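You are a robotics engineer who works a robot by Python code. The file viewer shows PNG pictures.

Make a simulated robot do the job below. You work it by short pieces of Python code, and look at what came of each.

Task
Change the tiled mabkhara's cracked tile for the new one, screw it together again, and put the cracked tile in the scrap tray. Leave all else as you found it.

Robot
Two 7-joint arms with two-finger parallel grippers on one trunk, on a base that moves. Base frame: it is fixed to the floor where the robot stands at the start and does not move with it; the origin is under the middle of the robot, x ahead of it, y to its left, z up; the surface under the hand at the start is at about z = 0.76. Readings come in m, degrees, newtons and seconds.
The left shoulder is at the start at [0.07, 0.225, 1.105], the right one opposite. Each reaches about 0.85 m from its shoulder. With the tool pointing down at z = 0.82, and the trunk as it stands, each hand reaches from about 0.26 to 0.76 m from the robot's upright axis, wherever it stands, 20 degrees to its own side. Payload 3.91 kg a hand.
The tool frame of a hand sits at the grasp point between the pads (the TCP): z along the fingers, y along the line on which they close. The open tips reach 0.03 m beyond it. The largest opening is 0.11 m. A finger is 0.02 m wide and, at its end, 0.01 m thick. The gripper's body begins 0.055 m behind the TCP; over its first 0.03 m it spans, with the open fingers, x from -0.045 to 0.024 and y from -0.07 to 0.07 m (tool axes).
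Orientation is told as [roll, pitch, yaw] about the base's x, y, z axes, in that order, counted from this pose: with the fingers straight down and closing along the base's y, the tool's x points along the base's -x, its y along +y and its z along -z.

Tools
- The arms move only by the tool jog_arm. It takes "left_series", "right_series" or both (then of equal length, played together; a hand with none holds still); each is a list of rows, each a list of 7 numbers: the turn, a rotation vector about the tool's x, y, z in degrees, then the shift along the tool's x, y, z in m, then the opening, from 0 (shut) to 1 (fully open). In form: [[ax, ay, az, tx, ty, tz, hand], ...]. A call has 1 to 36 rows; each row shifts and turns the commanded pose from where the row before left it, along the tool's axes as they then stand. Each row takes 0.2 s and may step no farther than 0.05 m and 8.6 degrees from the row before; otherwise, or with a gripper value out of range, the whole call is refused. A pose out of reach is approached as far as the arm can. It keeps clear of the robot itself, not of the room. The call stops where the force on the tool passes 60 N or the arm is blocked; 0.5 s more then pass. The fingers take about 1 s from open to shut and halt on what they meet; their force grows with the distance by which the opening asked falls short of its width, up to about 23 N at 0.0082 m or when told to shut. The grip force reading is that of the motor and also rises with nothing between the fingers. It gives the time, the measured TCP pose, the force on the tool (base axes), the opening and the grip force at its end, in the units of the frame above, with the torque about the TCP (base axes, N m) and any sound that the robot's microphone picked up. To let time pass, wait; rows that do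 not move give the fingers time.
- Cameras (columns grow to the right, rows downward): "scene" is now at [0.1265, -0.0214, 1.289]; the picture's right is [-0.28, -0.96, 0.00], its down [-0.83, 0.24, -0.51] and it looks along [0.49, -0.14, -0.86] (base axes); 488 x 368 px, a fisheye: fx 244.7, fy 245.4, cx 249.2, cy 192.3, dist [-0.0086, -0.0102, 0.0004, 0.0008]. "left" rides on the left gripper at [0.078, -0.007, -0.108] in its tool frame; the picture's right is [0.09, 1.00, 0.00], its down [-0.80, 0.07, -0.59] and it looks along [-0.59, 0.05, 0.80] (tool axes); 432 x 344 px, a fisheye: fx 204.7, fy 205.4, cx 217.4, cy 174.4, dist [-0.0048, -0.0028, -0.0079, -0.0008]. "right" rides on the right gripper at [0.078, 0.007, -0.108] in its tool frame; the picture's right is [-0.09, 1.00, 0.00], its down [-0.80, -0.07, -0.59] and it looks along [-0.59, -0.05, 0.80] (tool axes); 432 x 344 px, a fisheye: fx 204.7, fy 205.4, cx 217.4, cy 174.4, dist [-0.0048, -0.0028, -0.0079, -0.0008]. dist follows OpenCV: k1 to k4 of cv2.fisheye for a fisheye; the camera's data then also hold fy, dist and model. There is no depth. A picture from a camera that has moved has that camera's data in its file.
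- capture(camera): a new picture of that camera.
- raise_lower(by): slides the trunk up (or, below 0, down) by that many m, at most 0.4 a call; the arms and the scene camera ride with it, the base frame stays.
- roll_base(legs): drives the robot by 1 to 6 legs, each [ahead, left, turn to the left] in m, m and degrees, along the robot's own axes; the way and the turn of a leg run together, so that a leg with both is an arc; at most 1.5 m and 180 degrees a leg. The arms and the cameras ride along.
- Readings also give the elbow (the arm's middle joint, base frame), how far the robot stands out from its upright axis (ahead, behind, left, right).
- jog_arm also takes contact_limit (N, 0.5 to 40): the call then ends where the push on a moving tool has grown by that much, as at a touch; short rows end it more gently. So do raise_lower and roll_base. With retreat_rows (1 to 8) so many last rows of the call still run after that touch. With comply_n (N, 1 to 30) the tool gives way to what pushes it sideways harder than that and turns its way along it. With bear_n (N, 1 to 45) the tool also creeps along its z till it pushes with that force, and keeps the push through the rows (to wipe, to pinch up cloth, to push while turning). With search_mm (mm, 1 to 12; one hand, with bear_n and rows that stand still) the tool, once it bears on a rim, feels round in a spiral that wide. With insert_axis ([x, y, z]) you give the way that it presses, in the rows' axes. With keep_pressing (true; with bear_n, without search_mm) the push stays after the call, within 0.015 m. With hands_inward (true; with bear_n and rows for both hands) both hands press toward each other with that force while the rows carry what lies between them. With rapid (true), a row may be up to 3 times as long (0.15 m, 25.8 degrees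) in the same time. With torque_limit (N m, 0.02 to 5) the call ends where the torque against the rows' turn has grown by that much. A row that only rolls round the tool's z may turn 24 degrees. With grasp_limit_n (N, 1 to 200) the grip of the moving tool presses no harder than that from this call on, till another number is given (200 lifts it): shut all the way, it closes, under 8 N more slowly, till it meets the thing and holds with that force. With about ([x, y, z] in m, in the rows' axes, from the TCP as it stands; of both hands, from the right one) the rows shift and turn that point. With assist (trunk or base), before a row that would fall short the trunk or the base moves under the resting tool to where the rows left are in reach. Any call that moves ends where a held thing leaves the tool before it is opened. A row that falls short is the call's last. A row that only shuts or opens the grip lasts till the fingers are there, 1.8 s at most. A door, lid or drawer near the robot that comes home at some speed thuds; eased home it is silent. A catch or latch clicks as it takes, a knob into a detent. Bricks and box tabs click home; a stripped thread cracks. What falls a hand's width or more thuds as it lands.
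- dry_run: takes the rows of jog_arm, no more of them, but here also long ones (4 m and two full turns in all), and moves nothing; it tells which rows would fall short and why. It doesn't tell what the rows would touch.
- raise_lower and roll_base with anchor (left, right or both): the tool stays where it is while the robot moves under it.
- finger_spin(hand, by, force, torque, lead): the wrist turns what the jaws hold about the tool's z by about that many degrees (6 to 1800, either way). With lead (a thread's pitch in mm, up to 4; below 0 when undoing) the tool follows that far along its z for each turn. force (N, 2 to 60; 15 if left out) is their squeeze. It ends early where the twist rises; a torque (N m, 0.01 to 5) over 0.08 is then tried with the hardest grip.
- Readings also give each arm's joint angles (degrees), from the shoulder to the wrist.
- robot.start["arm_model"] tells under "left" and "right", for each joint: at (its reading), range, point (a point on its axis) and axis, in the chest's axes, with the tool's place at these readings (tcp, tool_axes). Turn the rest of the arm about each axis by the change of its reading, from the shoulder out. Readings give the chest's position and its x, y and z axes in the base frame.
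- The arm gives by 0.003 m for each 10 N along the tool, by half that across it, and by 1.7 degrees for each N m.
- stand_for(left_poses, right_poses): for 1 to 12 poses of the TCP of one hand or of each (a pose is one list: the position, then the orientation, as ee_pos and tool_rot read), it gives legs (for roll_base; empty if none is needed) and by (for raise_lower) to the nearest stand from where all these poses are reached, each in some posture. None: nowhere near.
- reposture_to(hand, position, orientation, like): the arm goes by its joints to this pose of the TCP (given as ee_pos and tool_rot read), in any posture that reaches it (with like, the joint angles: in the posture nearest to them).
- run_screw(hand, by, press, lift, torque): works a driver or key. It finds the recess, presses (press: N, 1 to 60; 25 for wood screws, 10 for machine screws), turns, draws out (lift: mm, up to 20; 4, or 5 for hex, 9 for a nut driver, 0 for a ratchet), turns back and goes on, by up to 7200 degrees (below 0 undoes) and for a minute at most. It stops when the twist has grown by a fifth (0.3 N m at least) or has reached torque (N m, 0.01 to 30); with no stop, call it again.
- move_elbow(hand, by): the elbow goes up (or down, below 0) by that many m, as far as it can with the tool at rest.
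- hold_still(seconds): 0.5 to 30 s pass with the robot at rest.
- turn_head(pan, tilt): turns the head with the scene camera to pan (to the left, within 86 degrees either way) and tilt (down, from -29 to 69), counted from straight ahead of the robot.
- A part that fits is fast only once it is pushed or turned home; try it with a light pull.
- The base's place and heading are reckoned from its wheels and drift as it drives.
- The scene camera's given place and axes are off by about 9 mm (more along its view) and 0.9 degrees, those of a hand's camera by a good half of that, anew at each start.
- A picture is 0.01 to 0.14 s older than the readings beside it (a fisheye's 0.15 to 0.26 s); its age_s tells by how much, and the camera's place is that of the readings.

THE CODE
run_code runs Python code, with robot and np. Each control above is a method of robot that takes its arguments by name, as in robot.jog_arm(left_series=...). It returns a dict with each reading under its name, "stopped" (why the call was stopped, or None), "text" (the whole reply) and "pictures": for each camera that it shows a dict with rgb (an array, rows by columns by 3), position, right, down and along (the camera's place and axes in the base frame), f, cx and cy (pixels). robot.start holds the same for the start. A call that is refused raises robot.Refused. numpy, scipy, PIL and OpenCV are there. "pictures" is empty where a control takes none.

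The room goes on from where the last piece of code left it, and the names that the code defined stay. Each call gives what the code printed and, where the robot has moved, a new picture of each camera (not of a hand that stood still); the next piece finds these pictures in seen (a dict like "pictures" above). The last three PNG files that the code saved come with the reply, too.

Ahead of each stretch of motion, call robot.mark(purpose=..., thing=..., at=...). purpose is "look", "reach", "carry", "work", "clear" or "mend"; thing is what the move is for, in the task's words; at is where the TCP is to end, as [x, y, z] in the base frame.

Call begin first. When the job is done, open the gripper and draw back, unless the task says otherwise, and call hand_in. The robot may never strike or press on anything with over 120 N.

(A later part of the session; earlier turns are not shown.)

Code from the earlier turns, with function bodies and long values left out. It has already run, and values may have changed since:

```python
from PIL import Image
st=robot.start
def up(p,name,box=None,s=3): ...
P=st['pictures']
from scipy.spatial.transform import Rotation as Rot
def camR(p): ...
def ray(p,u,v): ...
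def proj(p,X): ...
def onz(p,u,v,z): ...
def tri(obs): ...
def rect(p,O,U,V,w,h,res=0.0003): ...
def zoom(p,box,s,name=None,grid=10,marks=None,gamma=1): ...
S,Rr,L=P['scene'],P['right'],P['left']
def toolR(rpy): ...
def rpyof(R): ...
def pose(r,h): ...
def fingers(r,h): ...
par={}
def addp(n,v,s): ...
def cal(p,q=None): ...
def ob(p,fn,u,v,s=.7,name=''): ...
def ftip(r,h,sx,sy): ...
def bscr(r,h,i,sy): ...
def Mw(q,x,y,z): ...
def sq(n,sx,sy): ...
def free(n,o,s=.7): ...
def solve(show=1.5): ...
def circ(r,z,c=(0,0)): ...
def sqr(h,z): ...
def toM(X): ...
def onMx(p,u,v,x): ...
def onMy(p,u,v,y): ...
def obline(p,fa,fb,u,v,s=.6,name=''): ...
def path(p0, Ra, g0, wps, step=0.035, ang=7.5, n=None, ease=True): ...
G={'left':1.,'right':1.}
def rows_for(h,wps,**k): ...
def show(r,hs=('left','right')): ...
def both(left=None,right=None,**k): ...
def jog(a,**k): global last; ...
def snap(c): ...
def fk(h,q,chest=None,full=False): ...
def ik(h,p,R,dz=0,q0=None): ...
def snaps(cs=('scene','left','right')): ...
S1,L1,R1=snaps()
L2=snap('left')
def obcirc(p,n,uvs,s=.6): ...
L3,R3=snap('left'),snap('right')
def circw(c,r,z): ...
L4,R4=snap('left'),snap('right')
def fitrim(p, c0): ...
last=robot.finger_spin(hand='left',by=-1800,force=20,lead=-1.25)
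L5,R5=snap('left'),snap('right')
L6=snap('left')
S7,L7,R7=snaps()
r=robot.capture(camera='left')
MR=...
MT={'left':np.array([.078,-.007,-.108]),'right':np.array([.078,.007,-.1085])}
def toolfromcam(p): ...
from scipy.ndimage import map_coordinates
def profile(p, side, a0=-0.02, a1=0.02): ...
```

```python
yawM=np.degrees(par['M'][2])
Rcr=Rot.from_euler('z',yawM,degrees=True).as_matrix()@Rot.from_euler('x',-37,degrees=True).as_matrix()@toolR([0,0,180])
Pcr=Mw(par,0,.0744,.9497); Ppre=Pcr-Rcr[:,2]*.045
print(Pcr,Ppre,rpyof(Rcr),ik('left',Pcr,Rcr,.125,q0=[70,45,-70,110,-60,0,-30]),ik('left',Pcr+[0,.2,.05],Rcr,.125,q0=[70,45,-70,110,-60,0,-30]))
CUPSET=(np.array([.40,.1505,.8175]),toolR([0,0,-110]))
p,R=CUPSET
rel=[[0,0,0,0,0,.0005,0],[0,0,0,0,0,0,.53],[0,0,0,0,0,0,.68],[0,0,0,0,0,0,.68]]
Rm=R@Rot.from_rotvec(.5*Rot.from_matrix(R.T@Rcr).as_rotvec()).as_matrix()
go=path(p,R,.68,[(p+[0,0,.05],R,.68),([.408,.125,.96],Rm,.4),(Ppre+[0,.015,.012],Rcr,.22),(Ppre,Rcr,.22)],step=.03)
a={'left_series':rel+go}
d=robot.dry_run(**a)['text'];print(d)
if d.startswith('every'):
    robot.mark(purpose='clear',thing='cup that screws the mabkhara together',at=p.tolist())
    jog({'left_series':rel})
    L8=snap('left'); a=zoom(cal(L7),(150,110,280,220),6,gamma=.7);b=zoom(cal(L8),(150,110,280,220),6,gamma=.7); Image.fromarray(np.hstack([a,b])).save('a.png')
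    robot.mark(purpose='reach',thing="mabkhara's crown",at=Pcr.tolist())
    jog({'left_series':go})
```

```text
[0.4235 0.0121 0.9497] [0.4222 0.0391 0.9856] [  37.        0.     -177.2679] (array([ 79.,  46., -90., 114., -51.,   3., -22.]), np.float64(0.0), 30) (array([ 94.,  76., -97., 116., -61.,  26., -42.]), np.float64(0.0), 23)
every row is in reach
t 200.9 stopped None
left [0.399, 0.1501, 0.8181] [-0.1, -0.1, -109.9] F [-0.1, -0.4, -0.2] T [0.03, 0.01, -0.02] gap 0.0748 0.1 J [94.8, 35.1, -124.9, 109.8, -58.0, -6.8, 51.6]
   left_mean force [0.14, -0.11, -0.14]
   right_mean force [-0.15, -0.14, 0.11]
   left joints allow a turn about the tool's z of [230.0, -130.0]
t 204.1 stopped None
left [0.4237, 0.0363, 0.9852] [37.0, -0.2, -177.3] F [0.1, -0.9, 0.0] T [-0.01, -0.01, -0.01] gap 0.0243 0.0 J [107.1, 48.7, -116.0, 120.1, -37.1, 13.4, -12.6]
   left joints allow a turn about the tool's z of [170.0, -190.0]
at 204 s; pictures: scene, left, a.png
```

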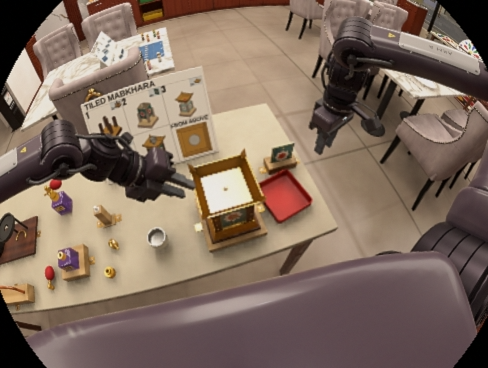

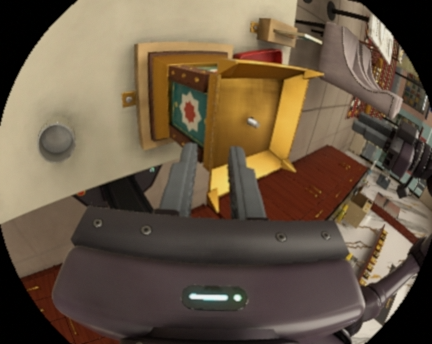

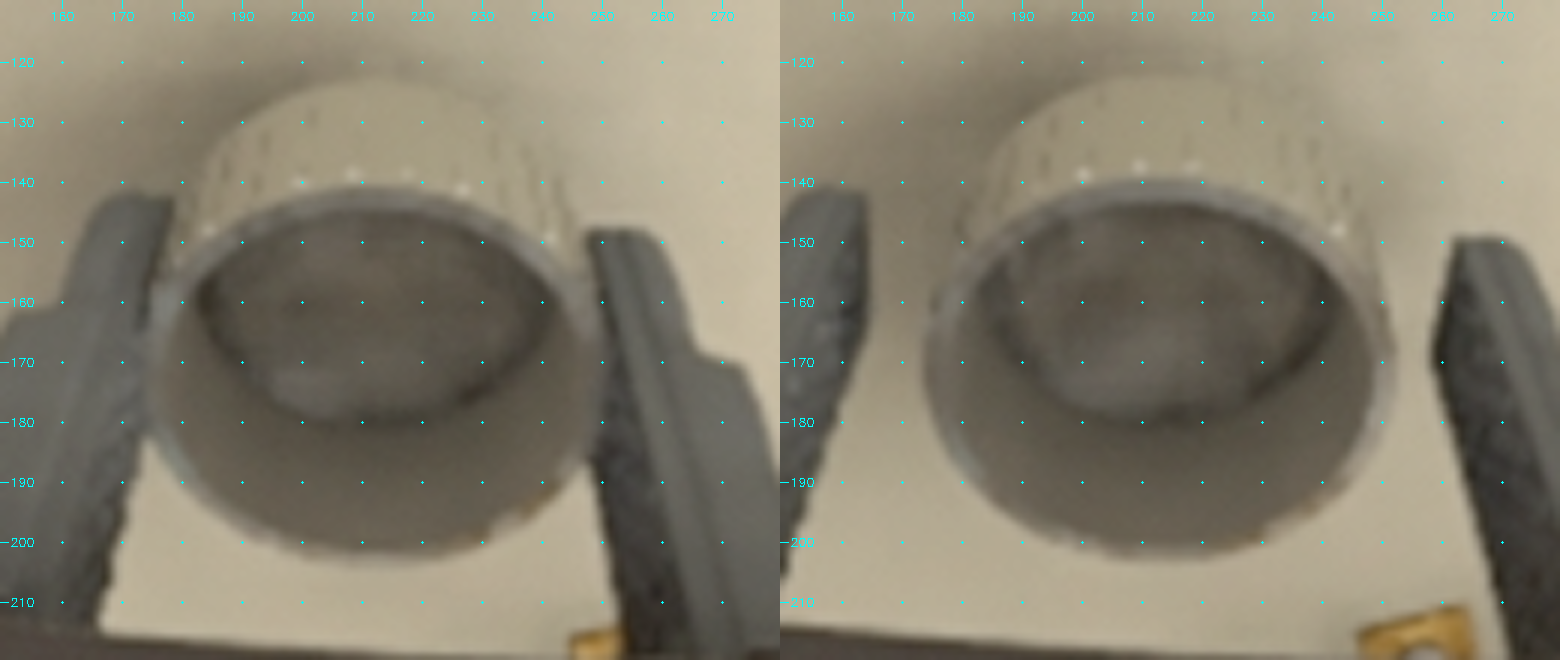

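```python
L9=snap('left'); print(toolfromcam(L9)[0],rpyof(toolfromcam(L9)[1]))
def fingp(p,R,gap):
    return fingers({'left_ee_pos':p,'left_tool_rot':rpyof(R),'left_finger_gap':gap},'left')
m=[sqr(.0504,.9202),sqr(.0699,.9435),np.array([Mw(par,0,0,.9202),Mw(par,0,0,.934)])]+[sq('tip',a,b)(par) for a in(-1,1) for b in(-1,1)]
zoom(cal(L9),(120,30,330,225),6,'a.png',marks=m+fingp(*toolfromcam(L9),.0243),gamma=.8)
zoom(cal(L9),(150,50,280,180),9,'b.png',gamma=.7);
```

```text
[0.4224 0.0371 0.9848] [  37.056    -0.0589 -177.242 ]
at 204 s; pictures: a.png, b.png
```

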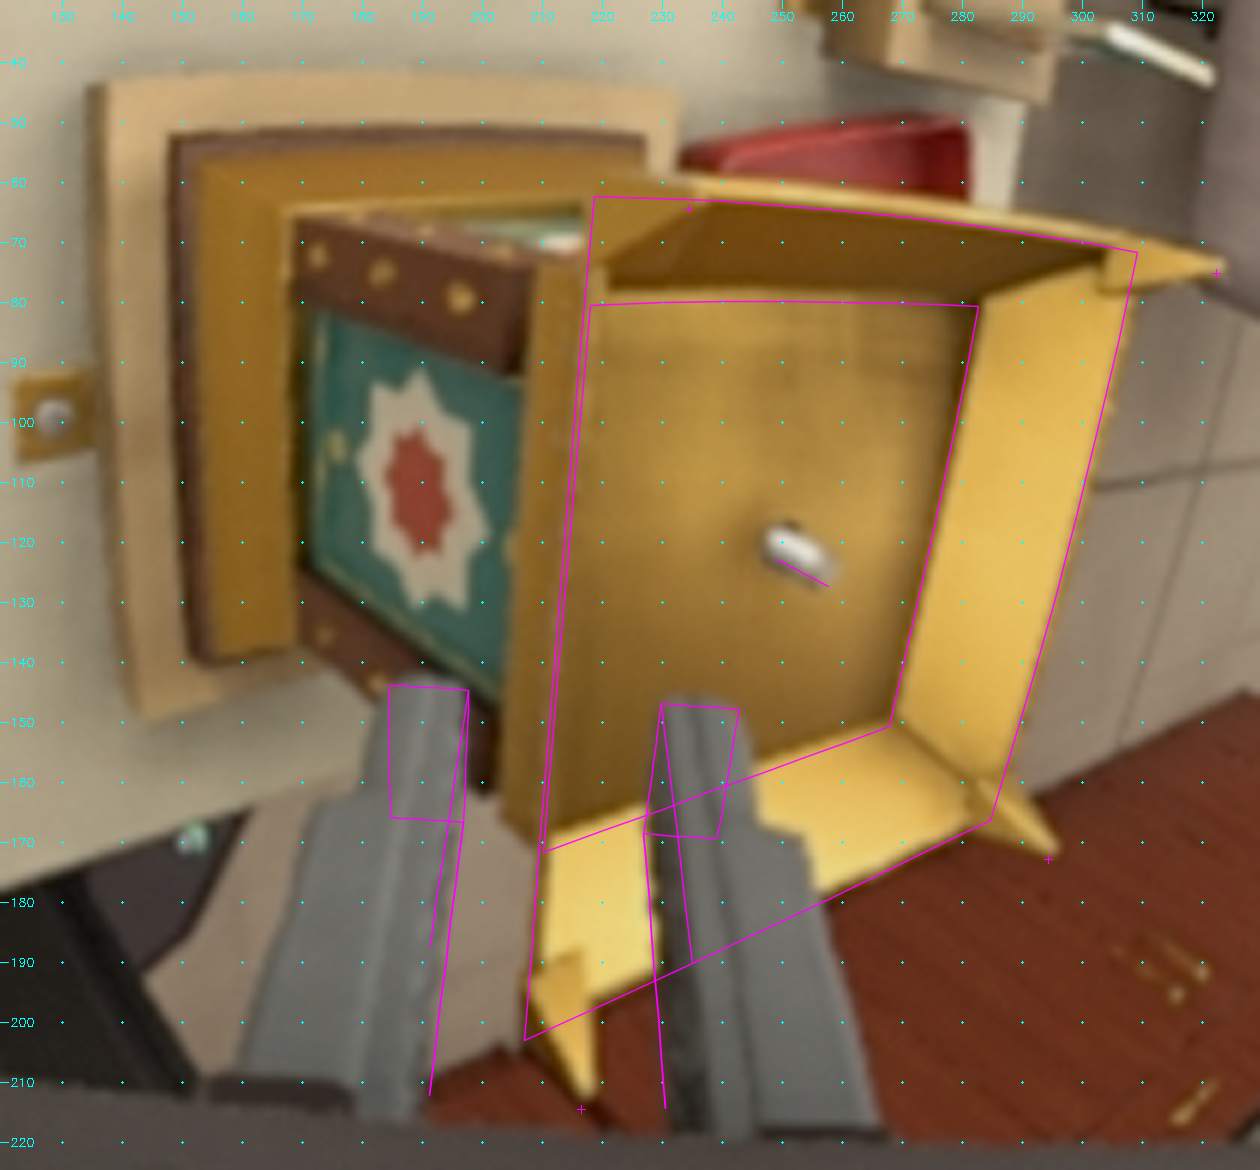

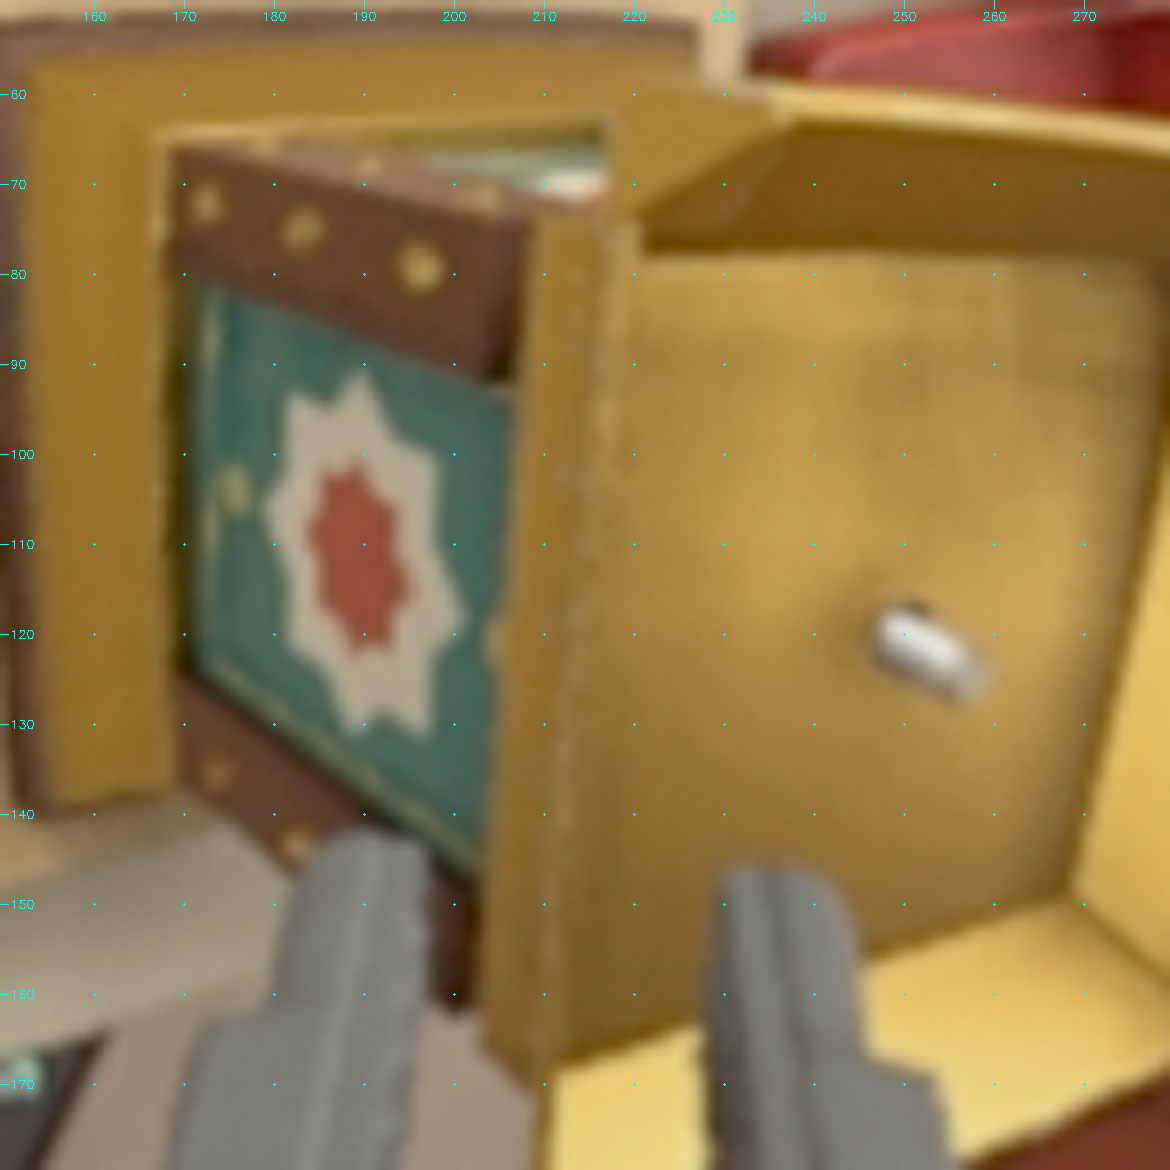

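```python
rows=[[0,0,0,0,-.0005,.016,.2],[0,0,0,0,0,.016,.18],[0,0,0,0,0,.011,.15]]
jog({'left_series':rows},contact_limit=8)
if not last['stopped']:
    L10=snap('left')
    jog({'left_series':[[0,0,0,0,0,0,0]]*4})
    L11=snap('left'); print(toolfromcam(L10)[0],toolfromcam(L11)[0],rpyof(toolfromcam(L11)[1]))
    a=zoom(cal(L10),(140,10,350,225),4,gamma=.8);b=zoom(cal(L11),(140,10,350,225),4,gamma=.8); Image.fromarray(np.hstack([a,b])).save('a.png')
```

```text
t 206.5 stopped None
left [0.4226, 0.014, 0.9522] [37.2, -0.1, -177.0] F [-0.2, -0.4, -0.3] T [0.01, -0.01, 0.01] gap 0.017 0.1 J [101.7, 43.6, -116.4, 117.1, -33.9, 8.6, -13.1]
   left joints allow a turn about the tool's z of [170.0, -190.0]
t 207.6 stopped None
left [0.4224, 0.0139, 0.9511] [37.3, 0.1, -176.9] F [0.7, -1.4, 2.0] T [-0.2, -0.07, 0.04] gap 0.002 22.6 J [101.5, 43.8, -116.4, 117.3, -33.6, 8.5, -13.2]
   left_mean force [0.1, -0.86, 1.12]
   right_mean force [-0.01, -0.06, -0.07]
   left joints allow a turn about the tool's z of [170.0, -190.0]
[0.424  0.0145 0.9526] [0.4214 0.0133 0.9532] [  37.4232    0.1151 -177.0019]
at 208 s; pictures: scene, left, a.png
```

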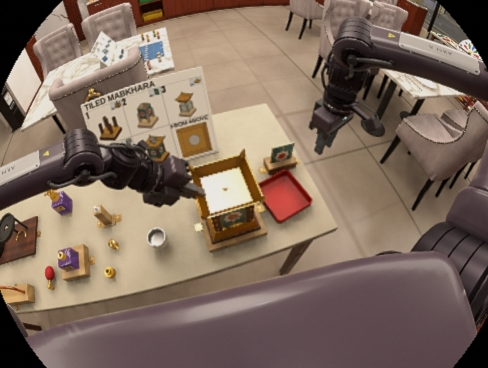

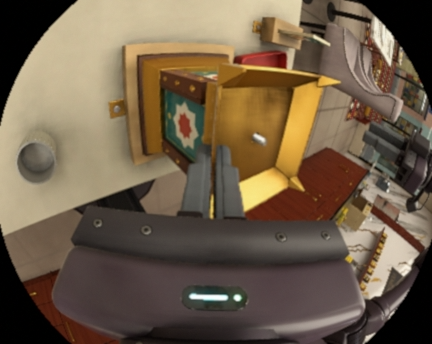

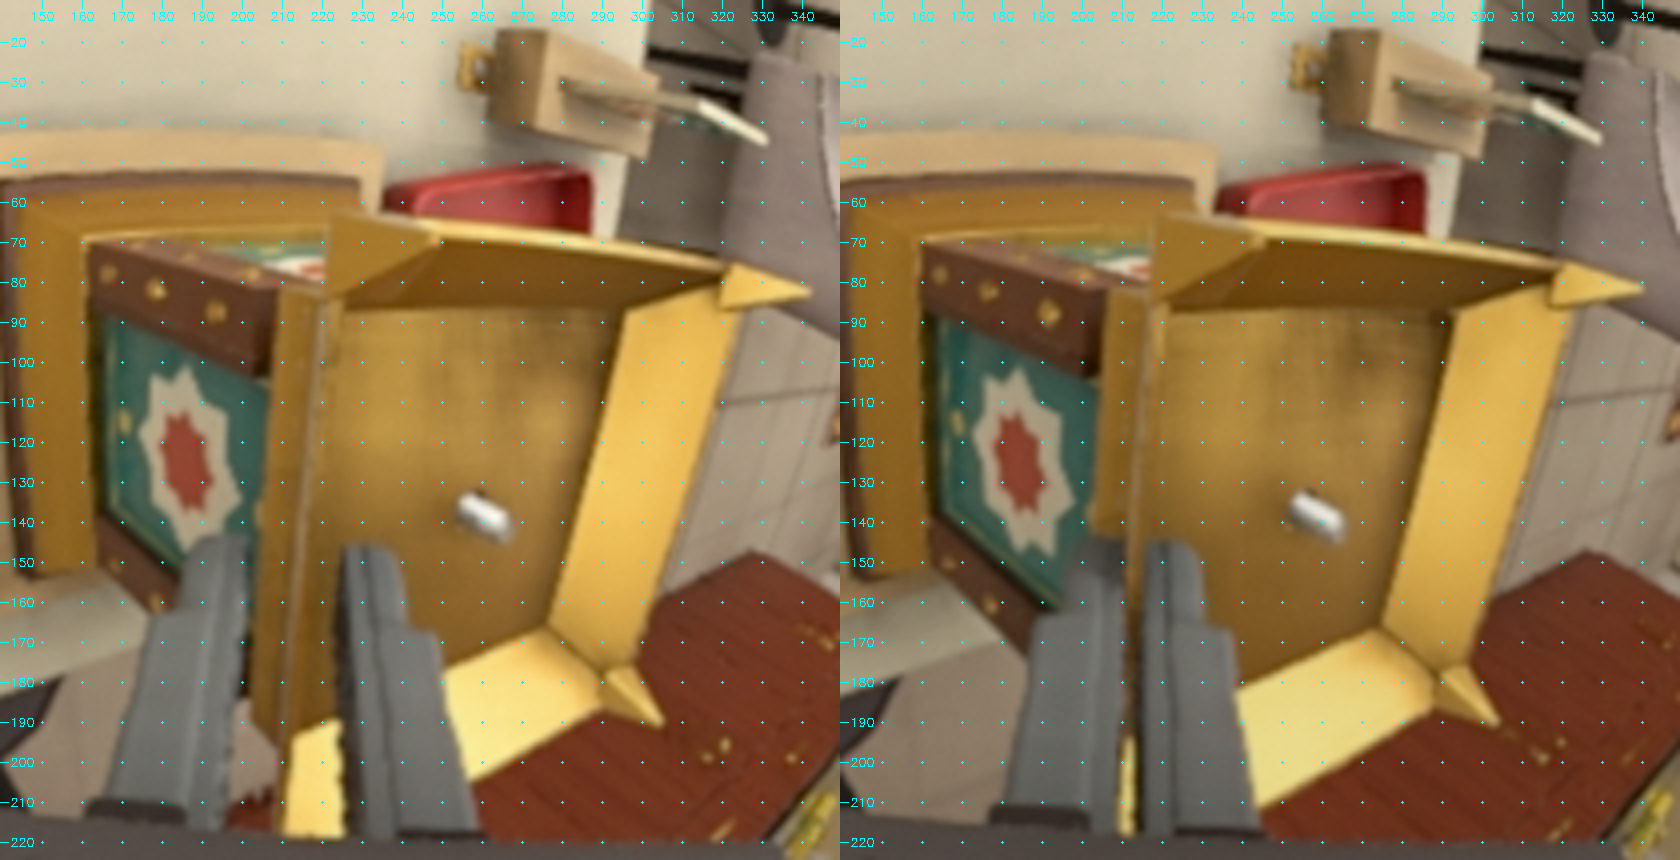

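```python
CMD={'left':(np.array([.4226,.0137,.952]),Rcr.copy()),'right':(np.array([.4395,-.3098,1.0115]),toolR([0,0,25]))}
CR0=(CMD['left'][0].copy(),Rcr.copy())
def rows_for(h,wps,**k): return path(*CMD[h],G[h],wps,**k)
def adv(pr,rows):
    p,R=pr
    for r in rows: p=p+R@np.array(r[3:6]); R=R@Rot.from_rotvec(r[:3],degrees=True).as_matrix()
    return p,R
def jog(a,**k):
    global last
    last=robot.jog_arm(**a,**k)
    for h in G:
        if h+'_series' in a:
            G[h]=a[h+'_series'][-1][6]; e=adv(CMD[h],a[h+'_series'])
            if last['stopped'] or 'bear_n' in k or 'comply_n' in k: print('!! commanded pose taken from the reading; planned end',e[0]); e=(pose(last,h)[0],e[1])
            CMD[h]=e; print(h,'cmd',e[0],rpyof(e[1]))
    show(last,[h for h in G if h+'_series' in a]); return last
S11,R11=snap('scene'),snap('right')
robot.mark(purpose='carry',thing="mabkhara's crown",at=[.4226,.22,1.01])
jog({'left_series':rows_for('left',[(CR0[0]+[0,0,.045],Rcr,0)],n=9,ease=False)},contact_limit=10)
S12,L12,R12=snaps()
a=zoom(L11,(140,10,350,225),4,gamma=.8);b=zoom(L12,(140,10,350,225),4,gamma=.8); Image.fromarray(np.hstack([a,b])).save('a.png')
zoom(R12,(300,90,432,240),7,'b.png',gamma=.8);
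```

```text
left cmd [0.4226 0.0137 0.997 ] [  37.        0.     -177.2679]
t 209.9 stopped None
left [0.425, 0.0159, 0.9972] [36.7, -0.1, -177.0] F [1.1, 0.3, -1.9] T [0.18, 0.02, 0.0] gap 0.002 23.1 J [107.0, 44.9, -113.8, 119.3, -37.7, 12.3, -8.8]
   left joints allow a turn about the tool's z of [170.0, -190.0]
at 210 s; pictures: scene, left, a.png, b.png
```

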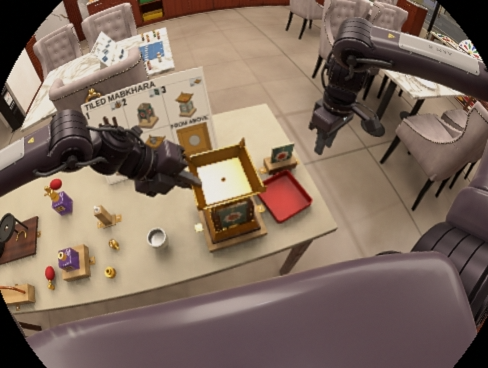

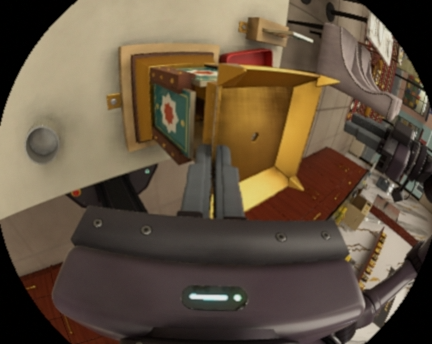

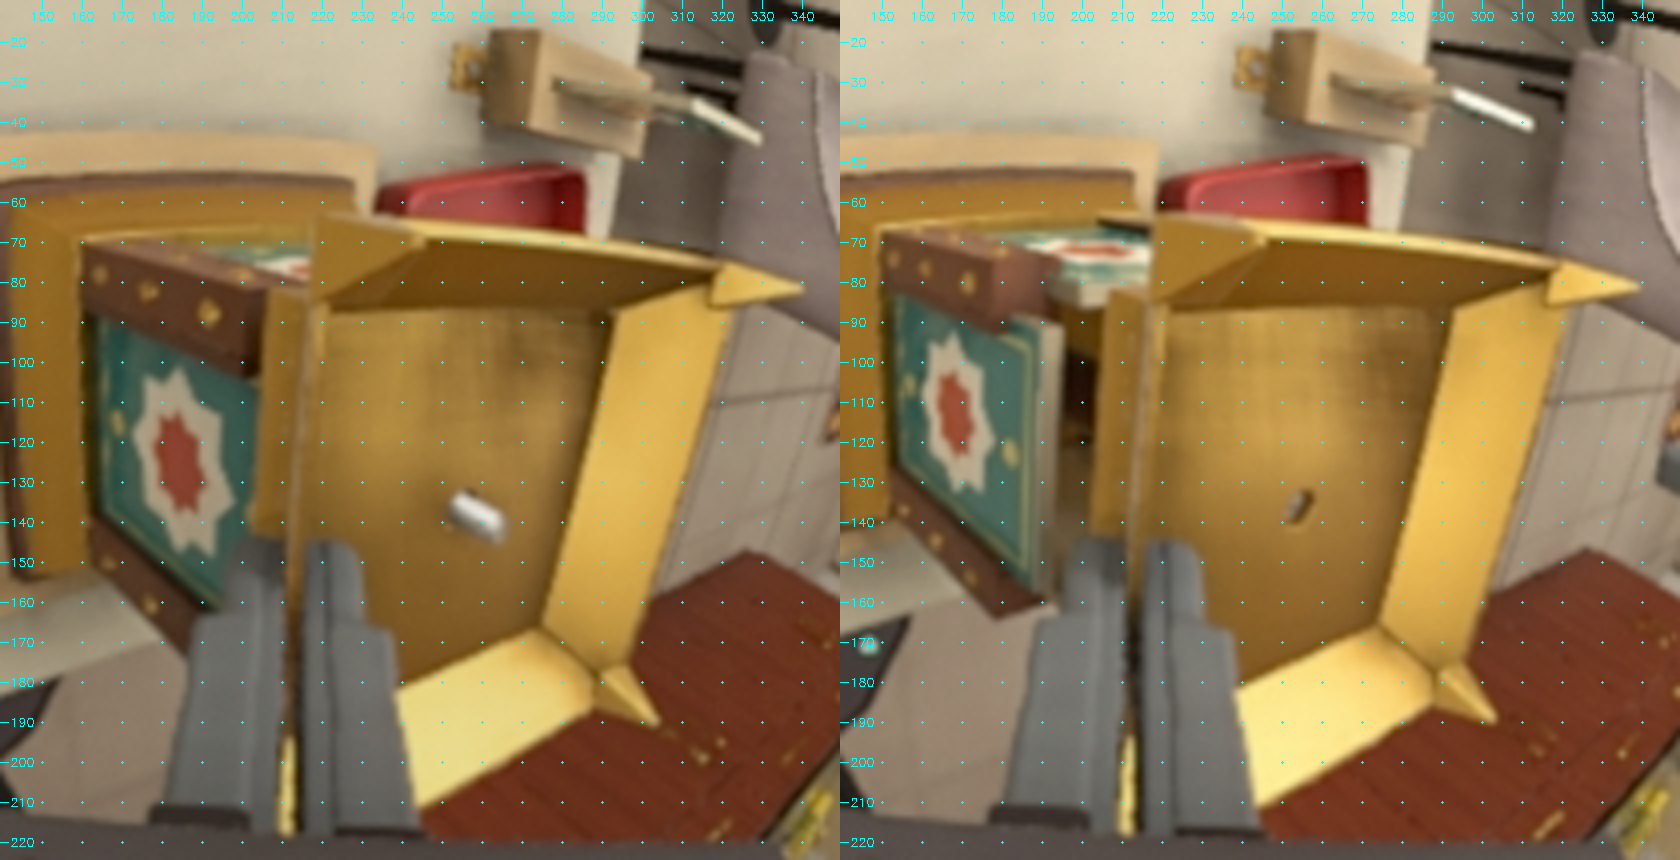

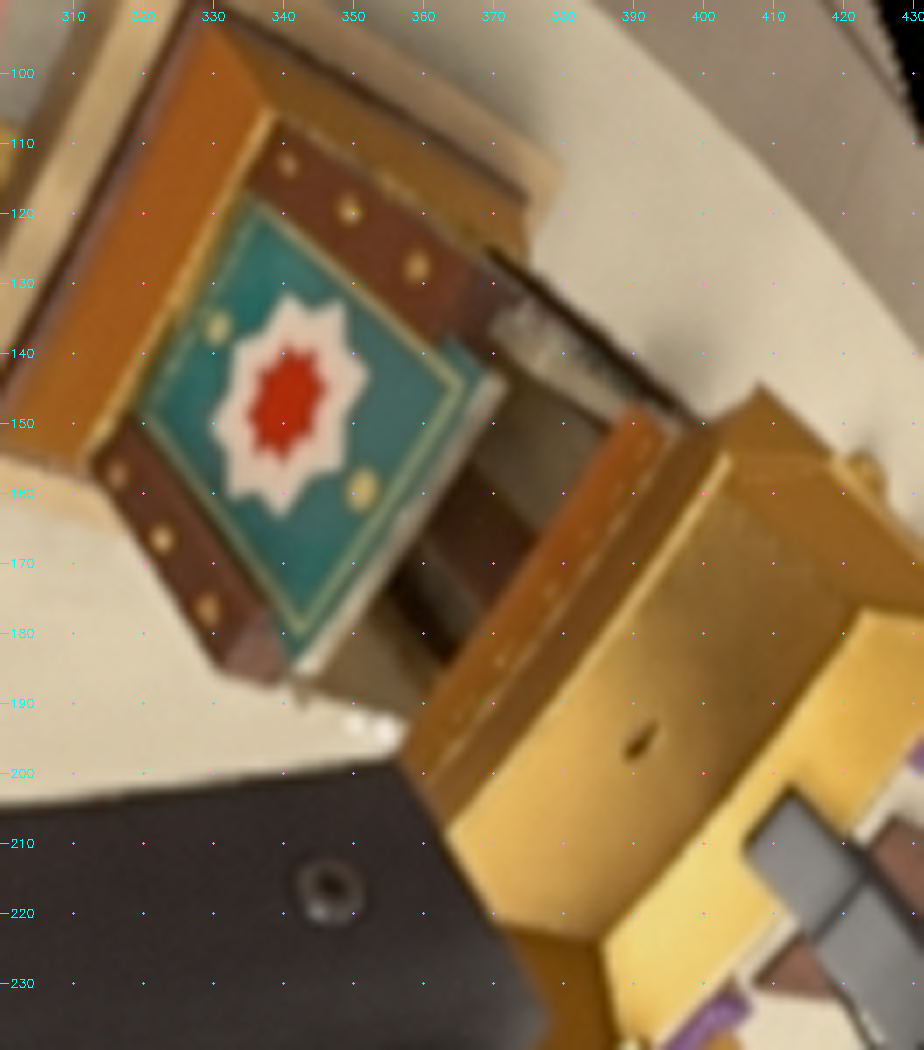

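```python
Rt=toolR([0,0,90+yawM]); Pt=Mw(par,-.044,0,.985)
a=both(left=[(CR0[0]+[0,.03,.058],Rcr,0),(CR0[0]+[0,.21,.058],Rcr,0)],right=[([.415,-.22,1.01],toolR([0,0,55]),.25),(Pt+[0,-.03,.012],Rt,.25),(Pt,Rt,.25)],step=.028)
d=robot.dry_run(**a)['text'];print(d)
if d.startswith('every'):
    robot.mark(purpose='reach',thing='cracked tile',at=Mw(par,-.044,0,.92).tolist())
    jog(a)
    S13,L13,R13=snaps()
    zoom(R13,(130,30,310,220),7,'a.png',gamma=.8)
    zoom(S13,(185,155,320,260),9,'b.png',gamma=.8)
```

```text
every row is in reach
left cmd [0.4226 0.2237 1.01  ] [  37.        0.     -177.2679]
right cmd [ 0.3831 -0.0643  0.985 ] [ 0.      0.     92.7321]
t 213.5 stopped None
left [0.4225, 0.2228, 1.0108] [37.0, -0.1, -177.0] F [1.0, 1.0, -2.4] T [0.18, 0.03, 0.03] gap 0.002 22.8 J [115.6, 77.6, -118.9, 117.1, -56.9, 29.5, -40.8]
right [0.3826, -0.0655, 0.9852] [0.1, 0.3, 92.8] F [-0.6, 0.8, 0.1] T [-0.03, 0.01, 0.01] gap 0.0278 0.1 J [122.5, 21.4, -120.4, 120.1, -60.4, 17.4, 92.4]
   left joints allow a turn about the tool's z of [130.0, -210.0]
   right joints allow a turn about the tool's z of [80.0, -280.0]
at 214 s; pictures: scene, right, left, a.png, b.png
```

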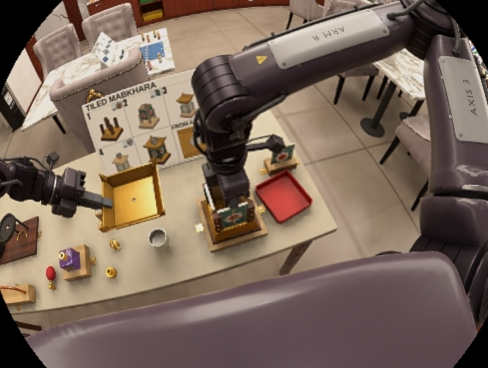

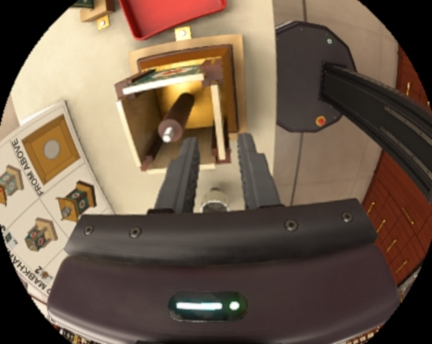

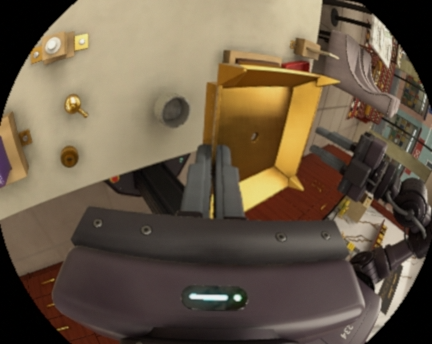

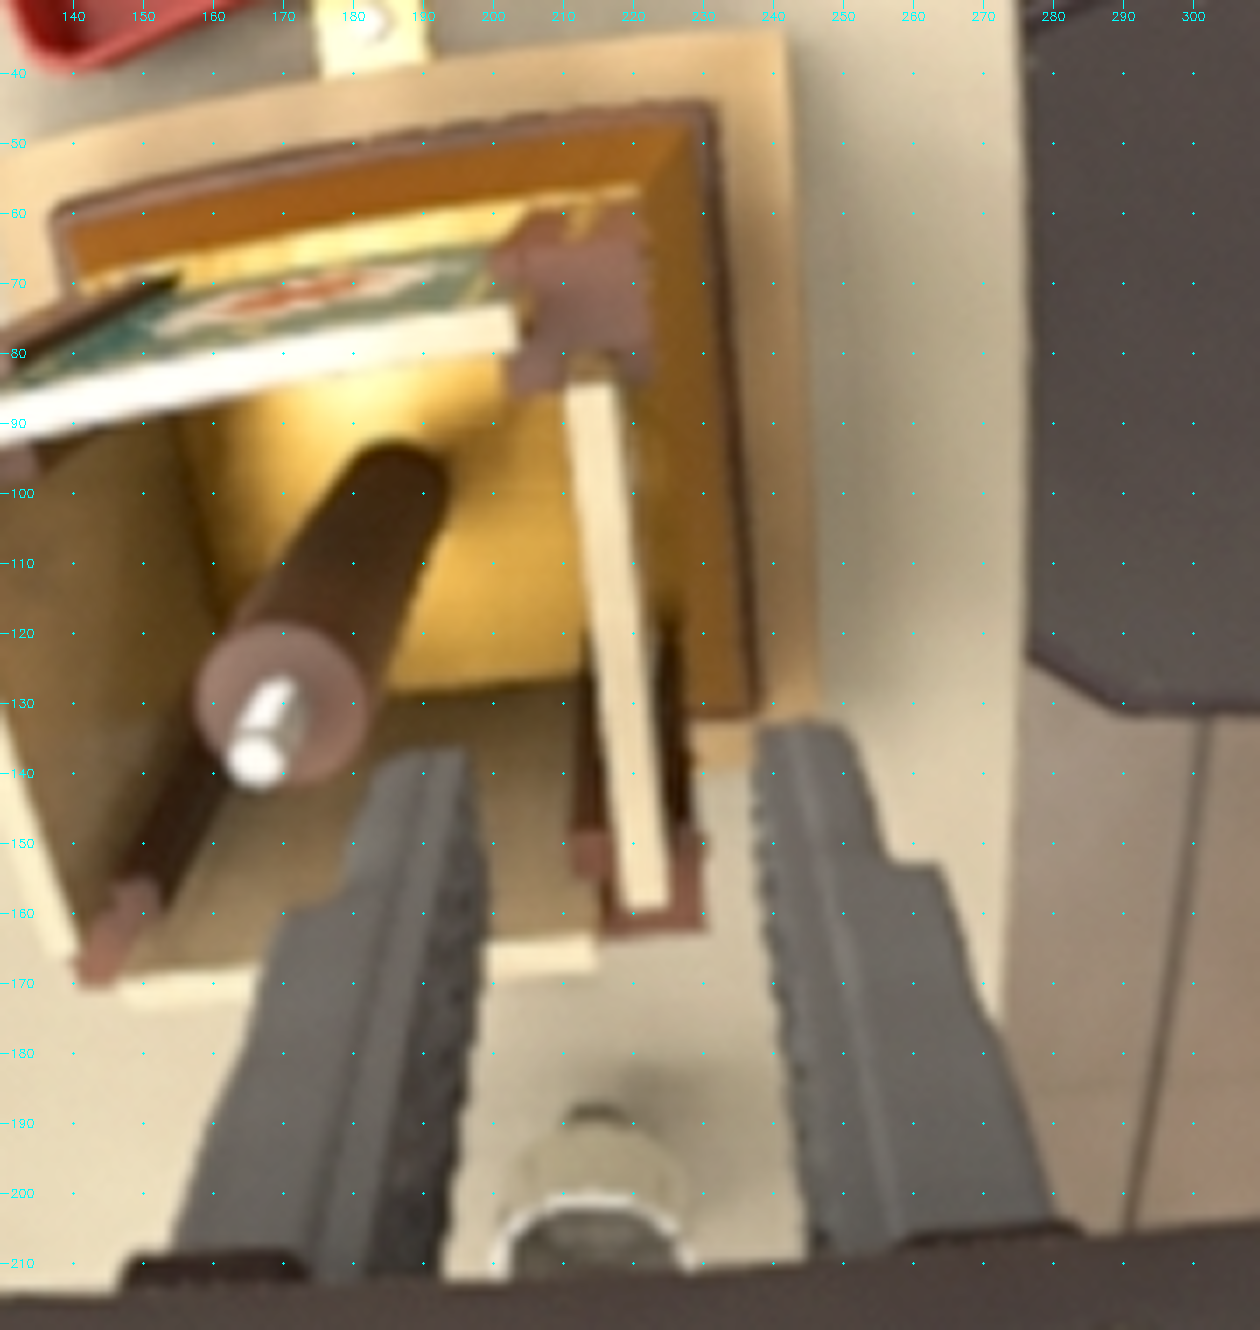

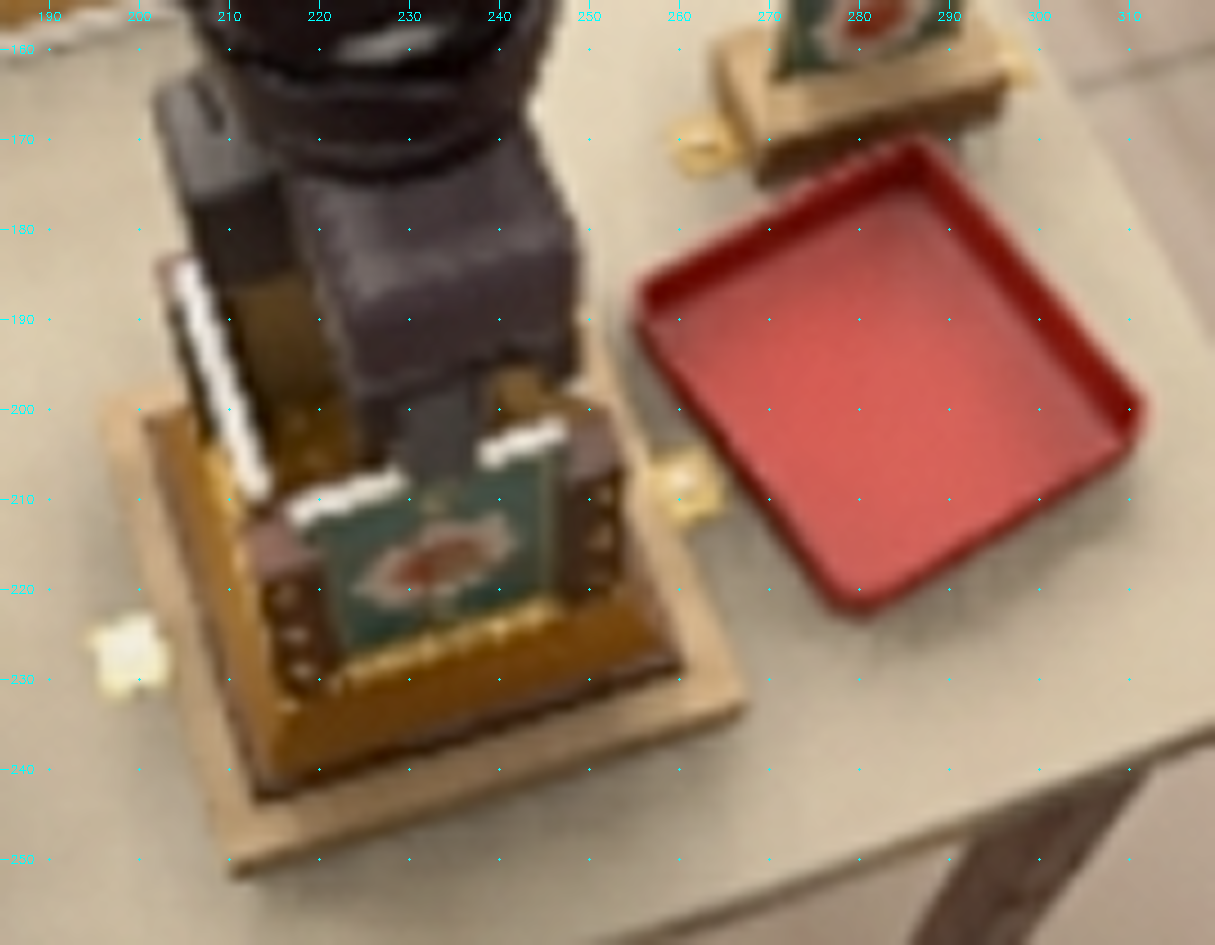

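```python
def cal(p,q=None):
    q=q or par; e=q[p['cam']]; R=camR(p); o=dict(p)
    o['position']=p['position']+R@e[:3]; R2=R@Rot.from_rotvec(e[3:]).as_matrix()
    if p.get('id') in q: d=q[p['id']]; o['position']=o['position']+d[:3]
    o['right'],o['down'],o['along']=R2.T; return o
def reg(p,n): p['id']='@'+n; addp('@'+n,np.zeros(3),.0008)
for n in['L1','L2','R1','L9','R12','L12','R13']: reg(globals()[n],n)
addp('tile',[.044,.036,.912,.003],.02)   # distance, half width, top, half thickness
def tl(side,e,o):
    ex={'+y':(0,1),'-y':(0,-1),'+x':(1,0),'-x':(-1,0)}[side]; ey=(-ex[1],ex[0])
    def f(q):
        d,w,z,t=q['tile']; d=d+o*t; return Mw(q,d*ex[0]+e*w*ey[0],d*ex[1]+e*w*ey[1],z)
    return f
addp('rod',[.934],.02);addp('col',[.916],.02)
for fn,u,v,n in[(tl('-x',1,-1),210.3,84.3,'tile'),(tl('-x',1,1),217.3,84.1,'tile'),(tl('-x',-1,-1),218.2,159.3,'tile'),(tl('-x',-1,1),224.8,159,'tile'),(tl('-y',-1,1),202.8,73,'tile'),(tl('-y',-1,-1),203.7,79.5,'tile'),(tl('+y',1,1),215,168,'tile'),(tl('+y',-1,1),147.5,173.5,'tile'),
  (sq('wood',-1,-1),241.7,34.3,'w'),(sq('tab',0,-1),182.5,32.7,'tab'),(lambda q:Mw(q,0,0,q['rod'][0]),166.3,138.3,'rod'),(lambda q:Mw(q,0,0,q['col'][0]),169.6,130,'col')]: ob(R13,fn,u,v,.7,n)
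for fn,u,v,n in[(tl('-x',-1,0),216.8,212,'tile'),(tl('-x',1,0),247,202.3,'tile'),(tl('+y',-1,0),204.7,183.3,'tile'),(tl('+y',1,0),213.5,209.7,'tile'),(sq('wood',-1,-1),267.3,232.3,'w'),(sq('tab',0,1),198.7,227.3,'tab'),(sq('tab',0,-1),260.3,208.3,'tab')]: ob(S13,fn,u,v,.7,n)
reg(S13,'S13')
for fn,u,v,n in[(tl('-y',-1,0),370.5,143,'tile'),(tl('-y',1,0),342.7,185.5,'tile'),(sq('wood',-1,1),380,113.5,'w')]: ob(R12,fn,u,v,.8,n)
for fn,u,v,n in[(tl('+y',-1,1),189.7,90,'tile'),(tl('+y',-1,-1),195,90.3,'tile')]: ob(L12,fn,u,v,.8,n)
for fn,u,v,n in[(sq('tip',1,-1),323.8,73.8,'t'),(sq('tip',-1,-1),295.7,171.5,'t'),(sq('tip',-1,1),218,213,'t'),(sq('floor',1,-1),283.7,79.5,'f'),(sq('floor',-1,-1),268.3,149,'f'),(sq('tab',0,1),128.7,99,'tab'),(sq('wood',1,1),137.5,44,'w'),(lambda q:Mw(q,0,0,q['rod'][0]),256.5,125,'rod'),(lambda q:q['ntL'],304.5,35,'ntL'),(lambda q:q['ntR'],321.5,42.7,'ntR')]: ob(L9,fn,u,v,.7,n)
solve()
```

```text
scene [ 0.0031  0.0006 -0.0028  0.0001  0.0165  0.0025] +- [0.0017 0.0016 0.0015 0.003  0.0031 0.0024]
left [ 0.003  -0.0039 -0.0015  0.0073  0.0037  0.0071] +- [0.0003 0.0007 0.0009 0.0021 0.0019 0.0014]
right [ 0.0011 -0.0009  0.0089 -0.0074 -0.0091  0.0014] +- [0.0004 0.0006 0.001  0.0021 0.0019 0.0015]
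fing [0.0096 0.0003 0.0286] +- [0.0002 0.0003 0.001 ]
scr [ 0.0213  0.0258  0.047  -0.0627] +- [0.002  0.0009 0.0017 0.0019]
M [ 0.4278 -0.0627  0.0486] +- [0.0003 0.0003 0.002 ]
tip [0.0708 0.9619] +- [0.0002 0.001 ]
floor [0.0504 0.9201] +- [0.0002 0.0011]
wood [0.0844 0.7787] +- [0.0003 0.0015]
tab [0.096  0.7619] +- [0.0005 0.0018]
cup [0.978] +- [0.1]
foot [0.07 0.78] +- [0.1 0.1]
standscrew [ 0.5665 -0.209   0.7619] +- [0.0019 0.0013 0.002 ]
ntL [ 0.5651 -0.2348  0.8634] +- [0.0011 0.001  0.0014]
ntR [ 0.5688 -0.3065  0.8635] +- [0.0013 0.0015 0.0015]
trayN [ 0.3682 -0.1947  0.7796] +- [0.0024 0.0019 0.0064]
trayR [ 0.4046 -0.3126  0.7796] +- [0.0029 0.0032 0.0064]
trayF [ 0.5343 -0.2787  0.7796] +- [0.0048 0.0029 0.0064]
post [0.5174 0.323  0.8496] +- [0.0022 0.0035 0.0037]
rim [0.07   0.9437] +- [0.0004 0.0014]
cupc [ 0.4277 -0.0628  0.9759  0.0253] +- [0.0004 0.0004 0.0011 0.0002]
@L1 [ 0.0002 -0.0004  0.0002] +- [0.0004 0.0004 0.0005]
@L2 [0.0009 0.0003 0.0001] +- [0.0004 0.0004 0.0005]
@R1 [-0.     -0.0002 -0.0001] +- [0.0006 0.0006 0.0007]
@L9 [-0.0003  0.001  -0.0003] +- [0.0006 0.0007 0.0006]
@R12 [ 0.0002 -0.     -0.0001] +- [0.0006 0.0007 0.0007]
@L12 [-0.0001 -0.0002  0.0001] +- [0.0006 0.0007 0.0008]
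@R13 [-0.0008 -0.0001 -0.0003] +- [0.0005 0.0005 0.0007]
tile [0.0449 0.0373 0.9141 0.0029] +- [0.0003 0.0003 0.0011 0.0002]
rod [0.9312] +- [0.0013]
col [0.9156] +- [0.0018]
@S13 [-0.0002  0.0001 -0.0001] +- [0.0007 0.0006 0.0008]
at 214 s; pictures: none, as the robot has not moved
```

```python
def relTool(p,X):
    # a model point in the tool's axes, as this picture sees it
    t,Q=toolfromcam(p); d=par[p['id']][:3] if p.get('id') in par else 0
    return Q.T@(X-t-d)
Tc=Mw(par,-par['tile'][0],0,par['tile'][2]); print(Tc,relTool(R13,Tc),toolfromcam(R13)[0],rpyof(toolfromcam(R13)[1]))
Pg=np.array([.3831,-.0648,.921])
jog(both(right=[(Pg+[0,0,.025],Rt,.2),(Pg,Rt,.18)],step=.02))
R14=snap('right')
jog({'right_series':[[0,0,0,0,0,0,0]]*4})
R15=snap('right'); TG=(CMD['right'][0].copy(),Rt.copy())
a=zoom(R14,(130,40,290,220),5,gamma=.8);b=zoom(R15,(130,40,290,220),5,gamma=.8); Image.fromarray(np.hstack([a,b])).save('a.png')
```

```text
[ 0.3829 -0.0649  0.9141] [0.0007 0.0002 0.0714] [ 0.3839 -0.0637  0.9858] [ 0.0068  0.2319 92.5788]
right cmd [ 0.3831 -0.0648  0.921 ] [ 0.      0.     92.7321]
t 214.9 stopped None
right [0.3829, -0.0657, 0.9206] [0.3, 0.6, 92.8] F [-0.3, 0.3, 0.1] T [-0.04, 0.01, 0.01] gap 0.0206 0.1 J [114.6, 18.8, -124.4, 117.1, -57.4, 9.7, 91.2]
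   right joints allow a turn about the tool's z of [90.0, -270.0]
right cmd [ 0.3831 -0.0648  0.921 ] [ 0.      0.     92.7321]
t 216.2 stopped None
right [0.3834, -0.0647, 0.919] [0.2, 0.0, 92.8] F [-2.6, -0.9, 0.4] T [-0.01, 0.04, 0.09] gap 0.0057 23.5 J [114.5, 19.2, -124.5, 117.2, -57.1, 9.5, 90.8]
   left_mean force [0.04, -0.12, -2.54]
   right_mean force [-0.84, 0.27, 0.2]
   right joints allow a turn about the tool's z of [90.0, -270.0]
at 216 s; pictures: scene, right, a.png
```

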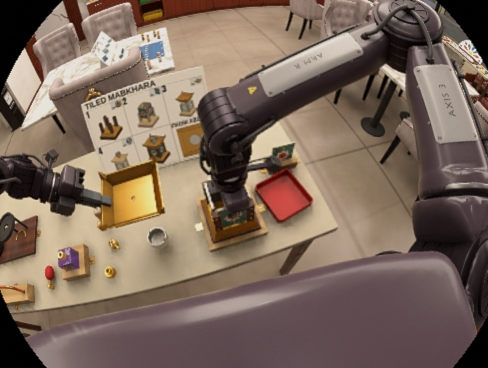

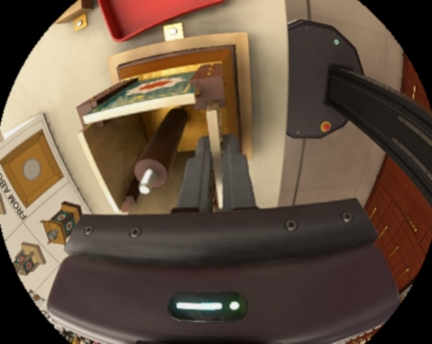

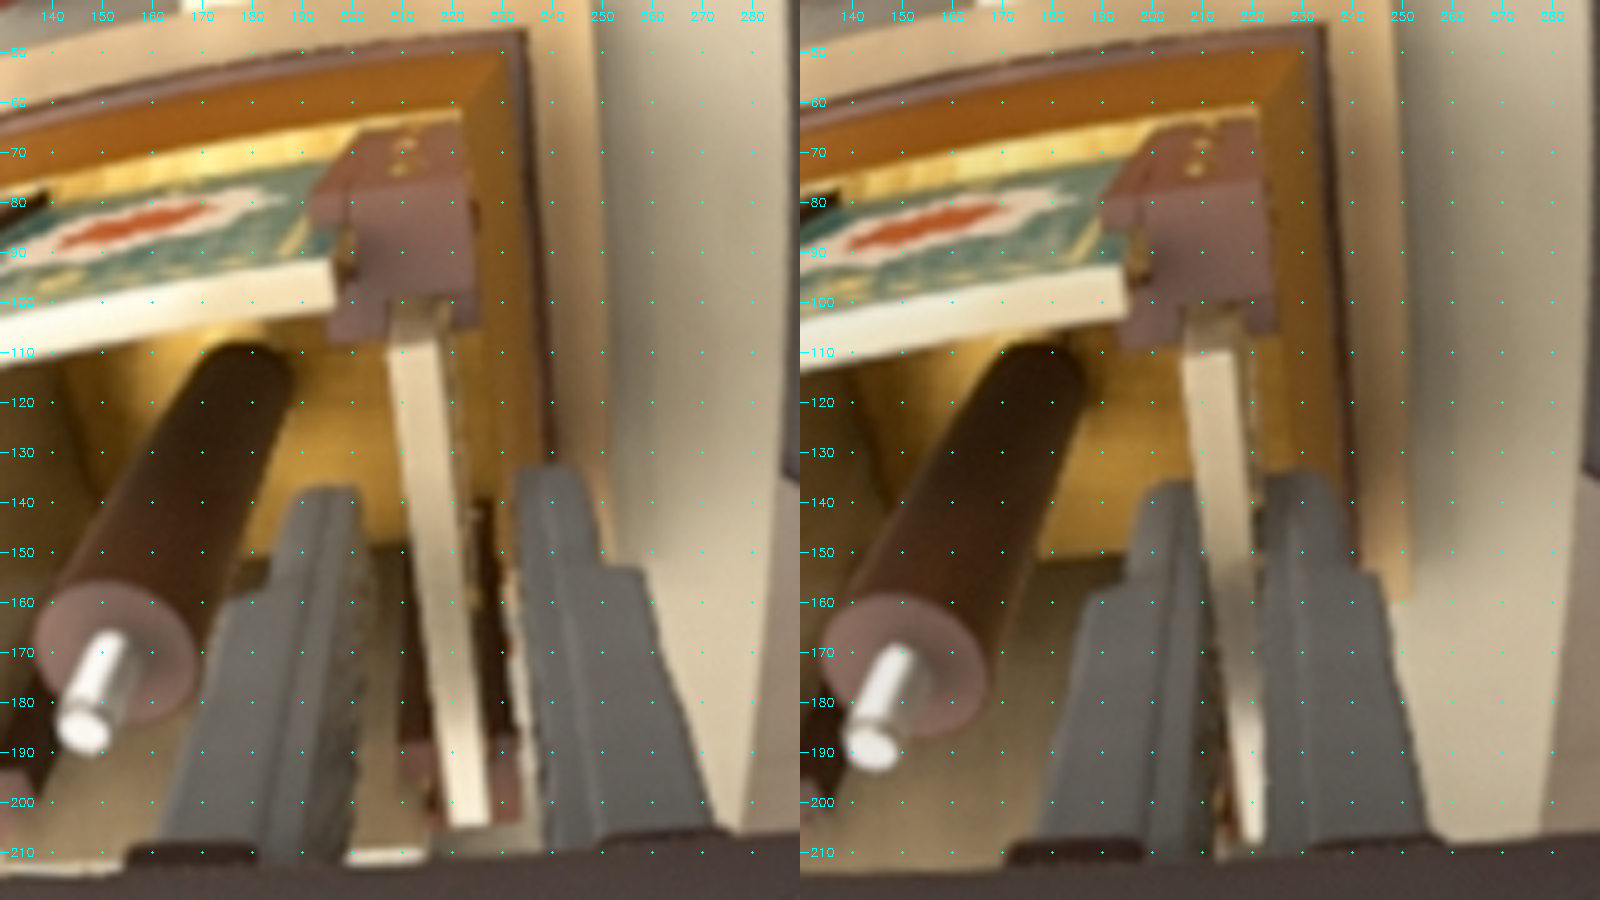

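```python
robot.mark(purpose='carry',thing='cracked tile',at=[.41,-.248,.83])
Pu=TG[0]+[-.0005,0,0]
jog(both(right=[(Pu+[0,0,.006],Rt,0),(Pu+[0,0,.112],Rt,0)],step=.012),contact_limit=10)
S16,L16,R16=snaps(); TU=(CMD['right'][0].copy(),Rt.copy())
a=zoom(R15,(130,30,290,220),5,gamma=.8);b=zoom(R16,(130,30,290,220),5,gamma=.8); Image.fromarray(np.hstack([a,b])).save('a.png')
zoom(S16,(195,165,275,255),12,'b.png',gamma=.8)
zoom(L16,(290,110,410,210),9,'c.png',gamma=.8);
```

```text
right cmd [ 0.3826 -0.0648  1.033 ] [ 0.      0.     92.7321]
t 221.2 stopped None
right [0.3828, -0.0638, 1.0341] [0.2, 0.1, 92.7] F [0.2, 0.6, -1.4] T [-0.01, 0.02, -0.02] gap 0.0057 23.2 J [128.6, 23.8, -115.9, 120.5, -64.5, 25.7, 91.7]
   right joints allow a turn about the tool's z of [80.0, -280.0]
at 221 s; pictures: scene, right, a.png, b.png, c.png
```

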